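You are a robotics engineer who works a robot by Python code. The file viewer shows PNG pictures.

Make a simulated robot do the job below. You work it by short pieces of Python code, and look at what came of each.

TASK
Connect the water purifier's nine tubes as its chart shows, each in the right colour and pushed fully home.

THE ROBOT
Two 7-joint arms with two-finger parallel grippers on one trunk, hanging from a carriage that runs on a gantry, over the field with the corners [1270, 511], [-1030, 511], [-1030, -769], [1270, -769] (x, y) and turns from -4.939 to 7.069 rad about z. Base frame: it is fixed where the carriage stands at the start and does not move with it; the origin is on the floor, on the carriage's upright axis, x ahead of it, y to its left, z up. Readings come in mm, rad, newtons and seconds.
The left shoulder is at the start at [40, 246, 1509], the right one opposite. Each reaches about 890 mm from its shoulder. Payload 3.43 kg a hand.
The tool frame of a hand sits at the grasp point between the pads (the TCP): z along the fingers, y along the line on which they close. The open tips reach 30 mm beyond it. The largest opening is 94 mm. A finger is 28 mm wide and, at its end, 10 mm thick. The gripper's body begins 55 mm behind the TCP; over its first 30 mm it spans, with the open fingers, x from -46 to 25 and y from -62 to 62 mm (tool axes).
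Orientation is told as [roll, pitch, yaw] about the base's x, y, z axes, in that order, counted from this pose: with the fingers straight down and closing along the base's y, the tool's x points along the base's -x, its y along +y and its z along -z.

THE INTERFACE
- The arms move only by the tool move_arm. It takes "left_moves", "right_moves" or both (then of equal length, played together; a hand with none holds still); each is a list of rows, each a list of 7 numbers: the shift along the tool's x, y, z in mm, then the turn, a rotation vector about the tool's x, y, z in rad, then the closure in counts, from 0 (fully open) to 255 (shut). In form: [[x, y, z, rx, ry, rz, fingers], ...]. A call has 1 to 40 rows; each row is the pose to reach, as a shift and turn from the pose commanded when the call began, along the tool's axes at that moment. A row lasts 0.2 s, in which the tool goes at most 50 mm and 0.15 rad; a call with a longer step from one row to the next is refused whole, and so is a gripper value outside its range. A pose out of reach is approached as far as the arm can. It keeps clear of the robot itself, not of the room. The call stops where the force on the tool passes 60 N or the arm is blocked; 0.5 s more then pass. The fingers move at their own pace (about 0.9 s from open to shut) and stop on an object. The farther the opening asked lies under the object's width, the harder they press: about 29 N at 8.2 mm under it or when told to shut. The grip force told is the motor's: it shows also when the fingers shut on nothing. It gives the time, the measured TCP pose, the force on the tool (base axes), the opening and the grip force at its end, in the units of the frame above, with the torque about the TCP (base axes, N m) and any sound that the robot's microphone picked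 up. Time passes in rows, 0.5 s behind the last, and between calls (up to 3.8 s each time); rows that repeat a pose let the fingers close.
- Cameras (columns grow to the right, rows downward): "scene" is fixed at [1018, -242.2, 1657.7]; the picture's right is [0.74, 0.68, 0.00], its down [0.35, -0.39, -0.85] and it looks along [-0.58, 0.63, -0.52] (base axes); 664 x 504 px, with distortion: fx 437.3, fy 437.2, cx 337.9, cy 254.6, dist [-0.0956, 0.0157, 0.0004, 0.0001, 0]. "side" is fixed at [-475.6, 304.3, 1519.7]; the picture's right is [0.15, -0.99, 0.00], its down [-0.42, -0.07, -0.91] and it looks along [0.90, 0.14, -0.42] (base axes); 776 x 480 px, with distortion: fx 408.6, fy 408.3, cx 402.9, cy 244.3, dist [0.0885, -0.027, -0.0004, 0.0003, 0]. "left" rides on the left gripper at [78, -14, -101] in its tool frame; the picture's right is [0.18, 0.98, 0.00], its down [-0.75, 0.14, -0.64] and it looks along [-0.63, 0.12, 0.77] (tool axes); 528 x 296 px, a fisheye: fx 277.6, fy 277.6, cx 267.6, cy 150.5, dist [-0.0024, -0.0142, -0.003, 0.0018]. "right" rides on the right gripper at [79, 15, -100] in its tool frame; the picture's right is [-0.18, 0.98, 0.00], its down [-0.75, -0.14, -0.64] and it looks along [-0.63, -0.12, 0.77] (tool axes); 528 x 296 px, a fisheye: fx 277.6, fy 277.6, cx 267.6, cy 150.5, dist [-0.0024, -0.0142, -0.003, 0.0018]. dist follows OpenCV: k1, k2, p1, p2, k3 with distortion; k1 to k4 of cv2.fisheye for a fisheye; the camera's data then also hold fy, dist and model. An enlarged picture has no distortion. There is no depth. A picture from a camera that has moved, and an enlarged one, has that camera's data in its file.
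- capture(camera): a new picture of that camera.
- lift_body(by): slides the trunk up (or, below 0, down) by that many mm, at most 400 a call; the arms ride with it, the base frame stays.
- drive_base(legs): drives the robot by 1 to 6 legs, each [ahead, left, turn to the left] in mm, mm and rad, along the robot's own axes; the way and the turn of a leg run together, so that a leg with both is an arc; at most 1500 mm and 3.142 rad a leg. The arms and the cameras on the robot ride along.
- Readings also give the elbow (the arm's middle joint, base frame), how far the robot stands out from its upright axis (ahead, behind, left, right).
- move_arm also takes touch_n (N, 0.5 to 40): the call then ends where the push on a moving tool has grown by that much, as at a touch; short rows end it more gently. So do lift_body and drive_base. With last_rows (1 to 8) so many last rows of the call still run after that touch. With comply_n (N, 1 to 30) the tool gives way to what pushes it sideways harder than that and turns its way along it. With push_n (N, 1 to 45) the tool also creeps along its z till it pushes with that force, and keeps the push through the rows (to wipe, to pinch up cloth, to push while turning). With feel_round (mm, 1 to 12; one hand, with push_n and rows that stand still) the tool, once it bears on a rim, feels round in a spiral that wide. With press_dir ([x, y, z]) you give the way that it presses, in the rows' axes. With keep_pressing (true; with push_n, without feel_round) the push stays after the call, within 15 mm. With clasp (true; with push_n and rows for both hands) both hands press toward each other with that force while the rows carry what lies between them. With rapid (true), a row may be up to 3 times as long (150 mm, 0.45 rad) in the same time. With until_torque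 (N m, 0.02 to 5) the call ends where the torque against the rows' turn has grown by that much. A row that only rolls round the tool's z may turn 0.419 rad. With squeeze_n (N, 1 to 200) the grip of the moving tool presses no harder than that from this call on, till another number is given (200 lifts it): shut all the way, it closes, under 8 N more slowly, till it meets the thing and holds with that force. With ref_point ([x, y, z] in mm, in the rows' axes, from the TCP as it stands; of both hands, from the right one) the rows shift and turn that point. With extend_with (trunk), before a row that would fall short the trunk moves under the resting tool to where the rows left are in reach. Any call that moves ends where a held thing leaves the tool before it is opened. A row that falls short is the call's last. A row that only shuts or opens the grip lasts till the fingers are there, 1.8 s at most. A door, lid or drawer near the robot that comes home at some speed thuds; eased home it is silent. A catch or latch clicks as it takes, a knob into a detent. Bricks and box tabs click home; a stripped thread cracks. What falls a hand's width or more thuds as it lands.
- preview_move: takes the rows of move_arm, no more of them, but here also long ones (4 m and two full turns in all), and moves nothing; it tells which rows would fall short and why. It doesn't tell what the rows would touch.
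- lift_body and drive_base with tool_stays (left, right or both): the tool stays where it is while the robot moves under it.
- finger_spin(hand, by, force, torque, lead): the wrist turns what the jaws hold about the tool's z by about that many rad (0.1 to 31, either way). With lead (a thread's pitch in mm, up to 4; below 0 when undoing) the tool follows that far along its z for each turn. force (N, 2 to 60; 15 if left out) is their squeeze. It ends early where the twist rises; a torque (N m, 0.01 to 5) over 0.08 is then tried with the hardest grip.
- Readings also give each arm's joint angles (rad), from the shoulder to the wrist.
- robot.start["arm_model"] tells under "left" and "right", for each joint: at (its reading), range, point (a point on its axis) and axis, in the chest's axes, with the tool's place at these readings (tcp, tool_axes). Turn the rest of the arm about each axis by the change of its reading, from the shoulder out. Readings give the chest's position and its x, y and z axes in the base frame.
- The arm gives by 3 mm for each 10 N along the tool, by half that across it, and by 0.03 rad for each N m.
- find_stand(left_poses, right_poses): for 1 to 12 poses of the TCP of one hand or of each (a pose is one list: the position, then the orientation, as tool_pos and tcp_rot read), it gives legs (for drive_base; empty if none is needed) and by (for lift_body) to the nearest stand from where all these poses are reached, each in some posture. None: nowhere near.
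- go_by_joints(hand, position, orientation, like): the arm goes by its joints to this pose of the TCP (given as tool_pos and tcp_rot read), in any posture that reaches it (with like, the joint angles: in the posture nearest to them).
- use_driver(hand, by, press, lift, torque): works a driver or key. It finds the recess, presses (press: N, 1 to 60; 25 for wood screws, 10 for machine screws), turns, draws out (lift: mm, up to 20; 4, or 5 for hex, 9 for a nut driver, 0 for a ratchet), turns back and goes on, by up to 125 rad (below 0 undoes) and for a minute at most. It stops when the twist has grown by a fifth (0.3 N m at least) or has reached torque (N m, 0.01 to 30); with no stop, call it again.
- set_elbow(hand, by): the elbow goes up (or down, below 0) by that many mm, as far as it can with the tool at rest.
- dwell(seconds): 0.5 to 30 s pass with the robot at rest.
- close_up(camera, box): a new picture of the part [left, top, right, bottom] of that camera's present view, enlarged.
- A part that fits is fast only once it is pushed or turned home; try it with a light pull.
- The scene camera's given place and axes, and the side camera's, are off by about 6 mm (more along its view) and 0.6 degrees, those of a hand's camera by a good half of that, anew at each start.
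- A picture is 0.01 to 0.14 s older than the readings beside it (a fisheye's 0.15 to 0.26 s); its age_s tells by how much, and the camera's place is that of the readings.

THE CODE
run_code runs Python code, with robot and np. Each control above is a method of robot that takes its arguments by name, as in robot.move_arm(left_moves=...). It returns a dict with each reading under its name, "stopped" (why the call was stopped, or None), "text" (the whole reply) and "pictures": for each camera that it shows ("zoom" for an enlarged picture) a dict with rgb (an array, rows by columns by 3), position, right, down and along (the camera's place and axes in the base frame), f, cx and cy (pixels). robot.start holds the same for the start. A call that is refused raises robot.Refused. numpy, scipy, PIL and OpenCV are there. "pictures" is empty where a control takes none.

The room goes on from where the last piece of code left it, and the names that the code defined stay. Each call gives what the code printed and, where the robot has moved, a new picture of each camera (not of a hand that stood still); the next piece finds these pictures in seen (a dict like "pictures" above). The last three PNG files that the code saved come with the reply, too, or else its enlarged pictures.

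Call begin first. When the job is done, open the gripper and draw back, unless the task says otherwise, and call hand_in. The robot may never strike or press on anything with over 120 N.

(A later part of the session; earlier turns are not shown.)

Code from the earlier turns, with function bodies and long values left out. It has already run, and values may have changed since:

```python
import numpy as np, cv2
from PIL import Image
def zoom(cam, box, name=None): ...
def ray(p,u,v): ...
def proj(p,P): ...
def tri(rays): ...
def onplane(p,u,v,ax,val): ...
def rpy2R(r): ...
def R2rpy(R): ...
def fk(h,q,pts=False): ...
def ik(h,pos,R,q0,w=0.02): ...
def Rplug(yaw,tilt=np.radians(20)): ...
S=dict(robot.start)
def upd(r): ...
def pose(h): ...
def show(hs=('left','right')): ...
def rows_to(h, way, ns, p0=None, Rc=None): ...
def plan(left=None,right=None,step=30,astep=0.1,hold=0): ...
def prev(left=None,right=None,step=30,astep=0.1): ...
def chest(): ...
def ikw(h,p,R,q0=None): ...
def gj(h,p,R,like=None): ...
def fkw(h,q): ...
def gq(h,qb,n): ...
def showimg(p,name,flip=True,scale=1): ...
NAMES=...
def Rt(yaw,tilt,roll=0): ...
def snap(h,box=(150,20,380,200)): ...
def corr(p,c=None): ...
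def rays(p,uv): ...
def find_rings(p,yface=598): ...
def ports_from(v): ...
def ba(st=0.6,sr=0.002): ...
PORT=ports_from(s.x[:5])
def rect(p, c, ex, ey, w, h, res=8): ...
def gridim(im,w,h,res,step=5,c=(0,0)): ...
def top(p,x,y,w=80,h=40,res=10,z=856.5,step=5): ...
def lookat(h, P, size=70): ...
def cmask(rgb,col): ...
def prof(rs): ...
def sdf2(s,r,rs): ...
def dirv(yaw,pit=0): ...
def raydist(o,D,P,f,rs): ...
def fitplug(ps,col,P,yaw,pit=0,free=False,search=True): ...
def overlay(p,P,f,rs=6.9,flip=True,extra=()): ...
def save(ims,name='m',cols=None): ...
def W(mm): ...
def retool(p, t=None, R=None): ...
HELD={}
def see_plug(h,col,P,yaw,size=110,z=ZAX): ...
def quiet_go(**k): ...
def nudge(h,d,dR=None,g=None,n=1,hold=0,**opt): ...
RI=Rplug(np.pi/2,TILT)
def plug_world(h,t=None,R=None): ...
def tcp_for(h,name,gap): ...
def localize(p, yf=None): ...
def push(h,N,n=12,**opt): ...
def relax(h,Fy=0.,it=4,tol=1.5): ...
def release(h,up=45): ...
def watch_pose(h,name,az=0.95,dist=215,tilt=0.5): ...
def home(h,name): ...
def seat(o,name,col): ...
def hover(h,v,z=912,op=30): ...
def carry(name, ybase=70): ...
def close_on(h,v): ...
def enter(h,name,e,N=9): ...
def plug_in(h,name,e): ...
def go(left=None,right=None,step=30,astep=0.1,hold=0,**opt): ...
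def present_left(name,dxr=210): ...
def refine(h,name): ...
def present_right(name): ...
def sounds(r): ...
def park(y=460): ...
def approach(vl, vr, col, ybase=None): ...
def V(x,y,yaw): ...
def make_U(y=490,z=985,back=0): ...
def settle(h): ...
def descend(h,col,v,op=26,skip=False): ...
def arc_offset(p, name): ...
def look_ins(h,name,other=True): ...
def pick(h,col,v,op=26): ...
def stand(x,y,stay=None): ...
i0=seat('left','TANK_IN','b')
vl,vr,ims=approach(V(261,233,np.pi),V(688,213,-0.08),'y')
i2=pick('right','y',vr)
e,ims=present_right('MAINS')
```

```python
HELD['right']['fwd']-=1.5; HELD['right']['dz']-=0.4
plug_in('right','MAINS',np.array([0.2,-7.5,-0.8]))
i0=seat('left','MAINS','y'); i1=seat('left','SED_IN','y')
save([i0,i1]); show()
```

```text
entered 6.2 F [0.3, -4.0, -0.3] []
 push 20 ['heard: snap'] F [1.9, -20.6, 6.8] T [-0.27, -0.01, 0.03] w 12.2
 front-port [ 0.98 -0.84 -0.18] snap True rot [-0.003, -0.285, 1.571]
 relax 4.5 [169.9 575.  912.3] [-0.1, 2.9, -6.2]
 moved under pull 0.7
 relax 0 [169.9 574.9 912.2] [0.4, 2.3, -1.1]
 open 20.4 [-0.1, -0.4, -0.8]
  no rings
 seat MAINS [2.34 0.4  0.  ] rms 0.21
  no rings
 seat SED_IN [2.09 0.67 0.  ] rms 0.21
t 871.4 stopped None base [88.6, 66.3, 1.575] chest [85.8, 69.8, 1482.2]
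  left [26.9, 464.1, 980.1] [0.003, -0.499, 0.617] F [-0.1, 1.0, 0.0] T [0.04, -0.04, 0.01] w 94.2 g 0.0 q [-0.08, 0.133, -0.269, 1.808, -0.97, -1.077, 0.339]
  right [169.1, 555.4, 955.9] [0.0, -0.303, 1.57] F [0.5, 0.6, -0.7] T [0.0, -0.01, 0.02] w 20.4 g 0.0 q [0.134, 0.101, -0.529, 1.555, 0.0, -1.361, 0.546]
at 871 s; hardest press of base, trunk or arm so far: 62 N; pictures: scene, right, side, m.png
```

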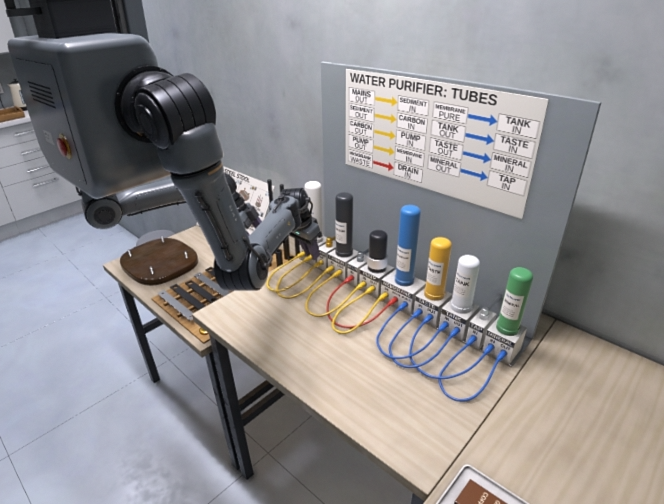

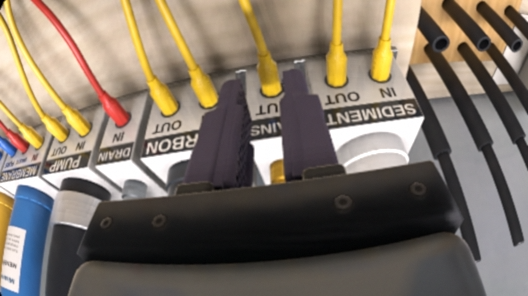

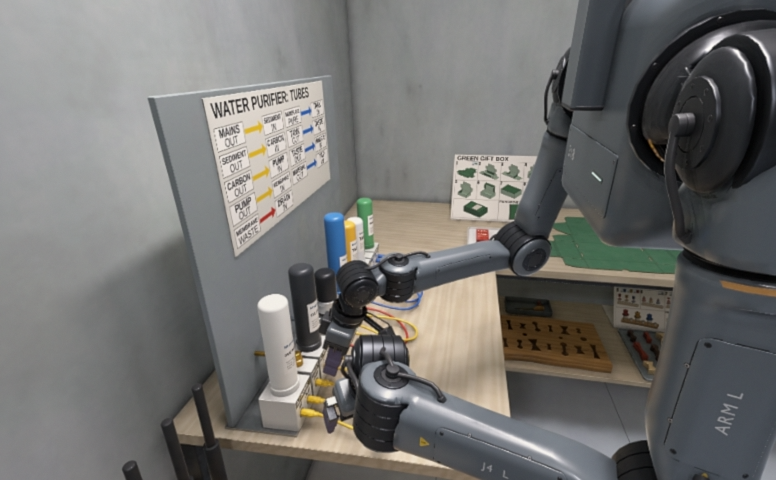

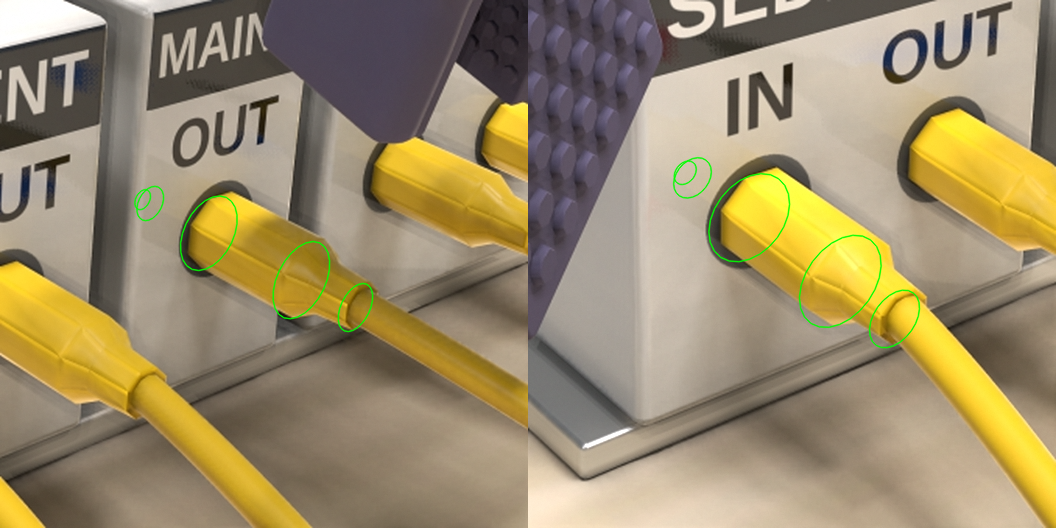

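```python
c=S['chest position']
go(left=((c[0]-130,440,1020),RI,0),right=((c[0]+130,530,975),Rplug(np.pi/2,0.3),W(50)),step=20,astep=0.12)
go(right=(None,None,0),hold=3)
COL=dict(zip(NAMES,'yyyyyryyyrbbbbbbbb'))
groups=[NAMES[i:i+3] for i in range(0,18,3)]
tiles=[]
for g in groups:
    xm=np.mean([PORT[n][0] for n in g])
    stand(xm-130+8,70)
    go(right=((xm+8,525,975),Rplug(np.pi/2,0.3),0),hold=3)
    for n in g:
        b=retool(lookat('right',PORT[n]+[0,-10,0],62)); o=arc_offset(b,n)
        if o is not None: b['position']=b['position']-np.array([o[0][0],0,o[0][1]])
        v,er,k=fitplug([b],COL[n],PORT[n],np.pi/2,search=False)
        print(n,COL[n],'arc',None if o is None else o[1],'seat',v[:3]-PORT[n],'rms %.2f'%er)
        tiles.append(cv2.resize(np.ascontiguousarray(b['rgb'][::-1,::-1]),(264,264),interpolation=cv2.INTER_AREA))
Image.fromarray(np.vstack([np.hstack(tiles[i:i+6]) for i in (0,6,12)])).save('m.png')
```

```text
base [2.8, 69.2, 1.583] [4.3, 70.8, 1482.3]
SED_IN y arc 51 seat [-0.06  0.02  0.  ] rms 0.14
SED_OUT y arc 54 seat [0.   0.23 0.  ] rms 0.17
MAINS y arc 46 seat [0.15 0.03 0.  ] rms 0.15
 base [135.2, 72.5, 1.573] [136.2, 68.2, 1482.8]
CARB_IN y arc 49 seat [ 0.04 -0.09  0.  ] rms 0.14
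CARB_OUT y arc 54 seat [ 0.05 -0.06  0.  ] rms 0.17
DRAIN r arc 73 seat [ 0.09 -0.15  0.  ] rms 0.12
 base [265.5, 73.6, 1.578] [262.8, 69.9, 1483.2]
PUMP_IN y arc 52 seat [-0.1  0.1  0. ] rms 0.14
PUMP_OUT y arc 53 seat [-0.09  0.58  0.  ] rms 0.17
MEM_IN y arc 49 seat [0.06 0.1  0.  ] rms 0.14
 base [380.0, 68.5, 1.573] [379.0, 70.6, 1481.1]
WASTE r arc 80 seat [-0.13  0.09  0.  ] rms 0.12
PURE b arc 82 seat [-0.02  0.81  0.  ] rms 0.23
TASTE_IN b arc 77 seat [0.32 0.98 0.  ] rms 0.26
 base [500.5, 68.9, 1.576] [501.5, 70.1, 1482.5]
TASTE_OUT b arc 80 seat [-0.1   0.41  0.  ] rms 0.22
TANK_IN b arc 76 seat [0.15 0.88 0.  ] rms 0.25
TANK_OUT b arc 78 seat [0.24 0.34 0.  ] rms 0.22
 base [634.9, 73.6, 1.581] [633.4, 70.9, 1481.6]
TAP b arc 65 seat [-0.35  0.69  0.  ] rms 0.22
MIN_IN b arc 74 seat [0.06 0.42 0.  ] rms 0.21
MIN_OUT b arc 79 seat [0.13 0.34 0.  ] rms 0.21
at 890 s; hardest press of base, trunk or arm so far: 62 N; pictures: scene, right, left, side, m.png
```

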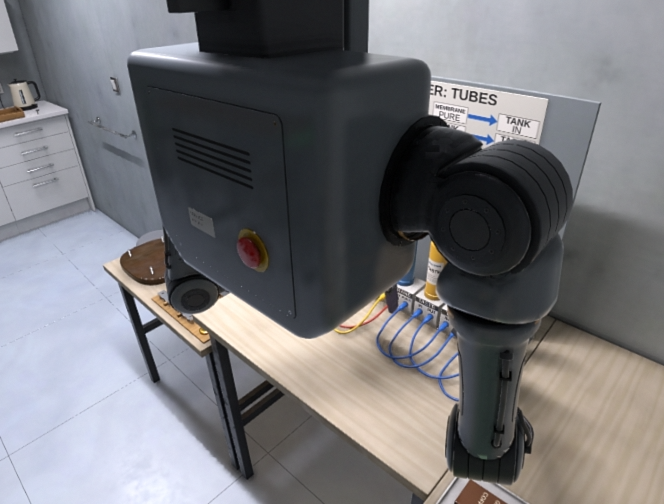

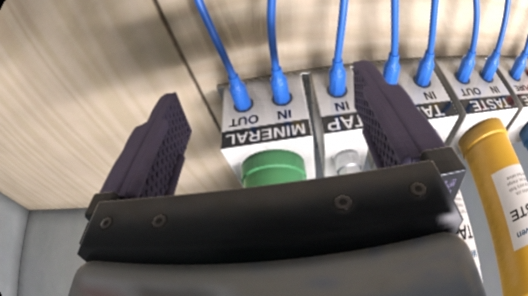

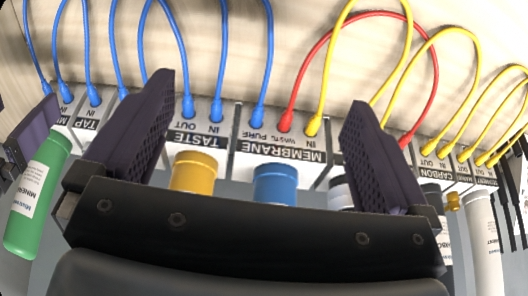

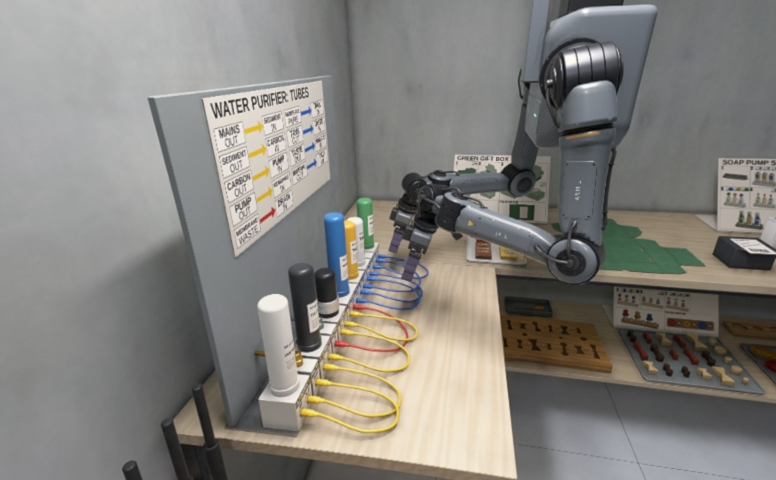

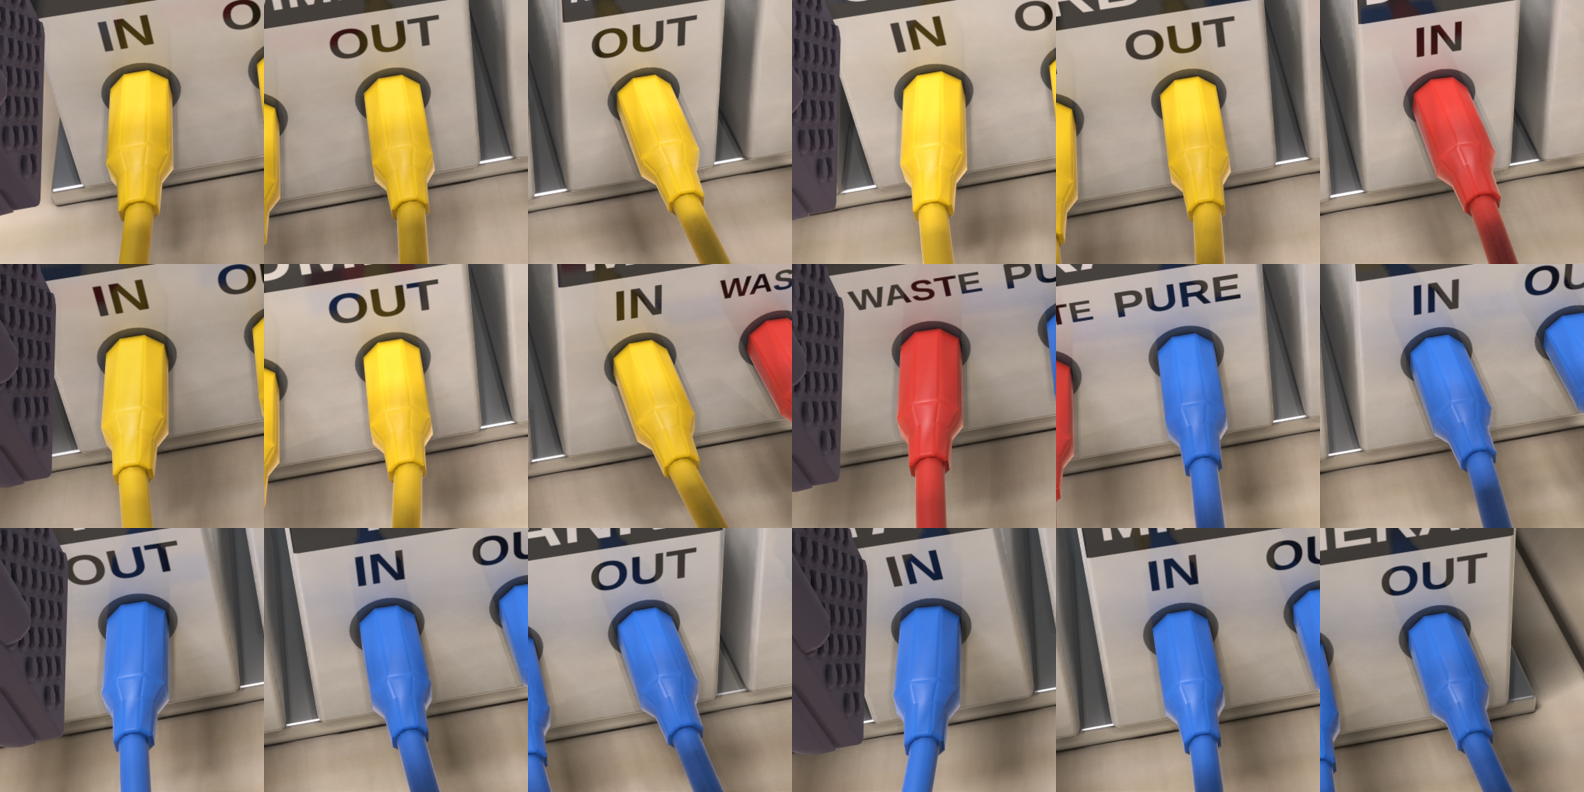

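```python
c=S['chest position']
go(left=((c[0]-190,440,1050),RI,0),right=((c[0]+190,440,1050),RI,0),step=20)
stand(c[0],-150); stand(100,-350)
upd(robot.dwell(seconds=2)); show()
zoom('scene',[255,220,420,345],'z1'); zoom('scene',[365,270,540,410],'z2'); zoom('scene',[335,60,555,225],'z3')
```

```text
base [634.7, -147.9, 1.582] [634.6, -147.8, 1482.1]
 base [112.5, -351.9, 1.59] [113.0, -351.1, 1481.3]
t 899.5 stopped None base [112.2, -352.1, 1.59] chest [112.8, -351.2, 1481.3]
  left [-82.7, 13.6, 1050.7] [0.001, -0.303, 1.581] F [0.4, 0.3, -0.1] T [0.0, -0.01, 0.03] w 94.2 g 0.1 q [-0.291, 0.042, -0.087, 2.19, -0.447, -1.597, 0.534]
  right [296.8, 21.5, 1050.6] [-0.003, -0.298, 1.585] F [0.4, 0.0, -0.2] T [0.02, 0.01, 0.0] w 94.3 g 0.0 q [-0.284, 0.145, -0.213, 2.199, -0.087, -1.602, 0.349]
at 899 s; hardest press of base, trunk or arm so far: 62 N; pictures: scene, right, left, side, z1.png, z2.png, z3.png
```

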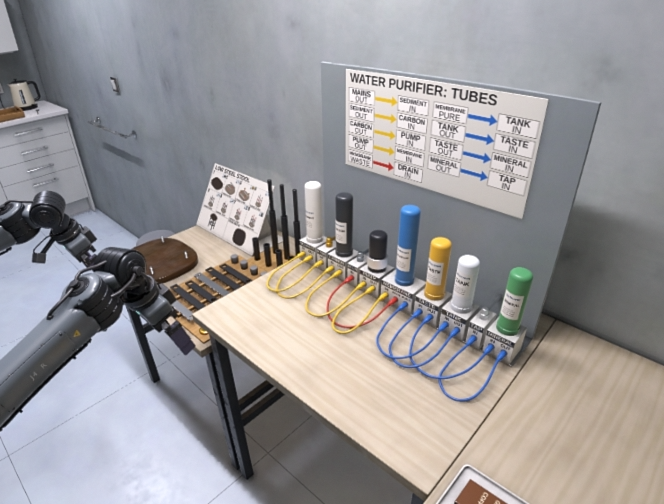

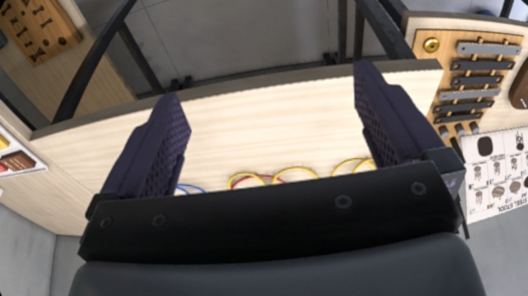

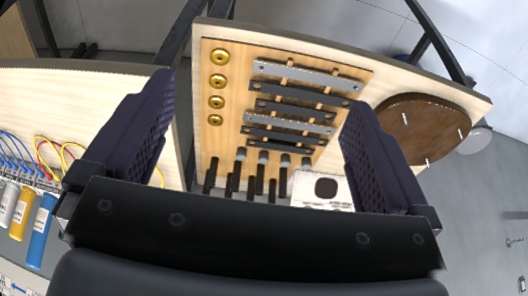

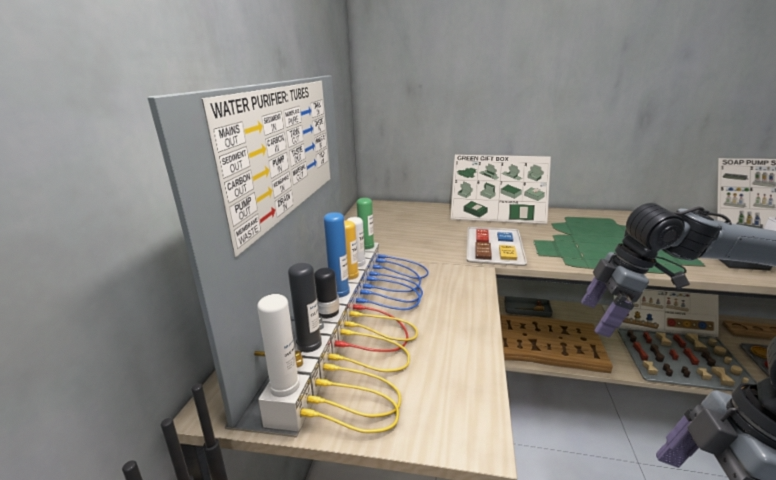

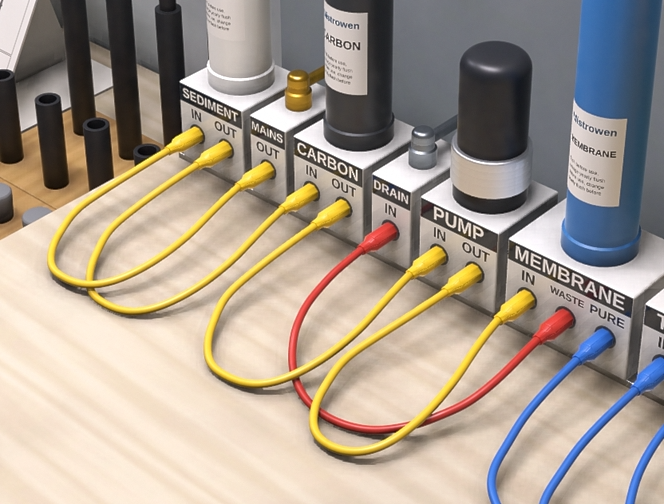

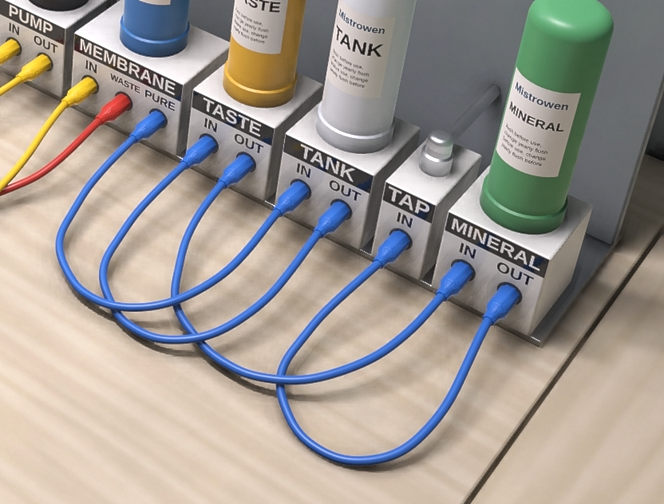

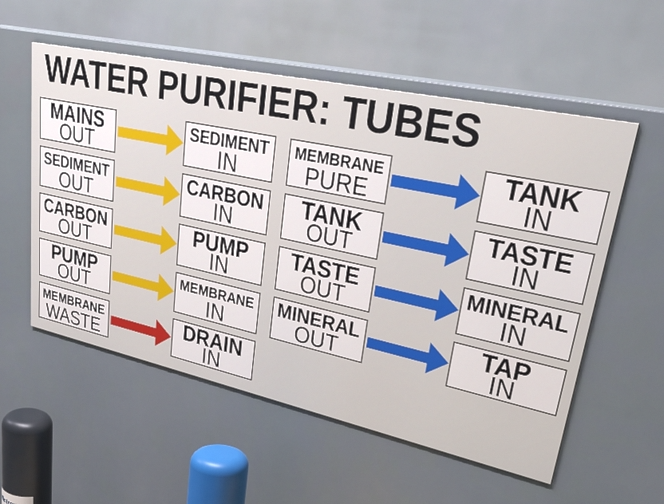

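Request:
hand_in()

```text
Handed in.
```

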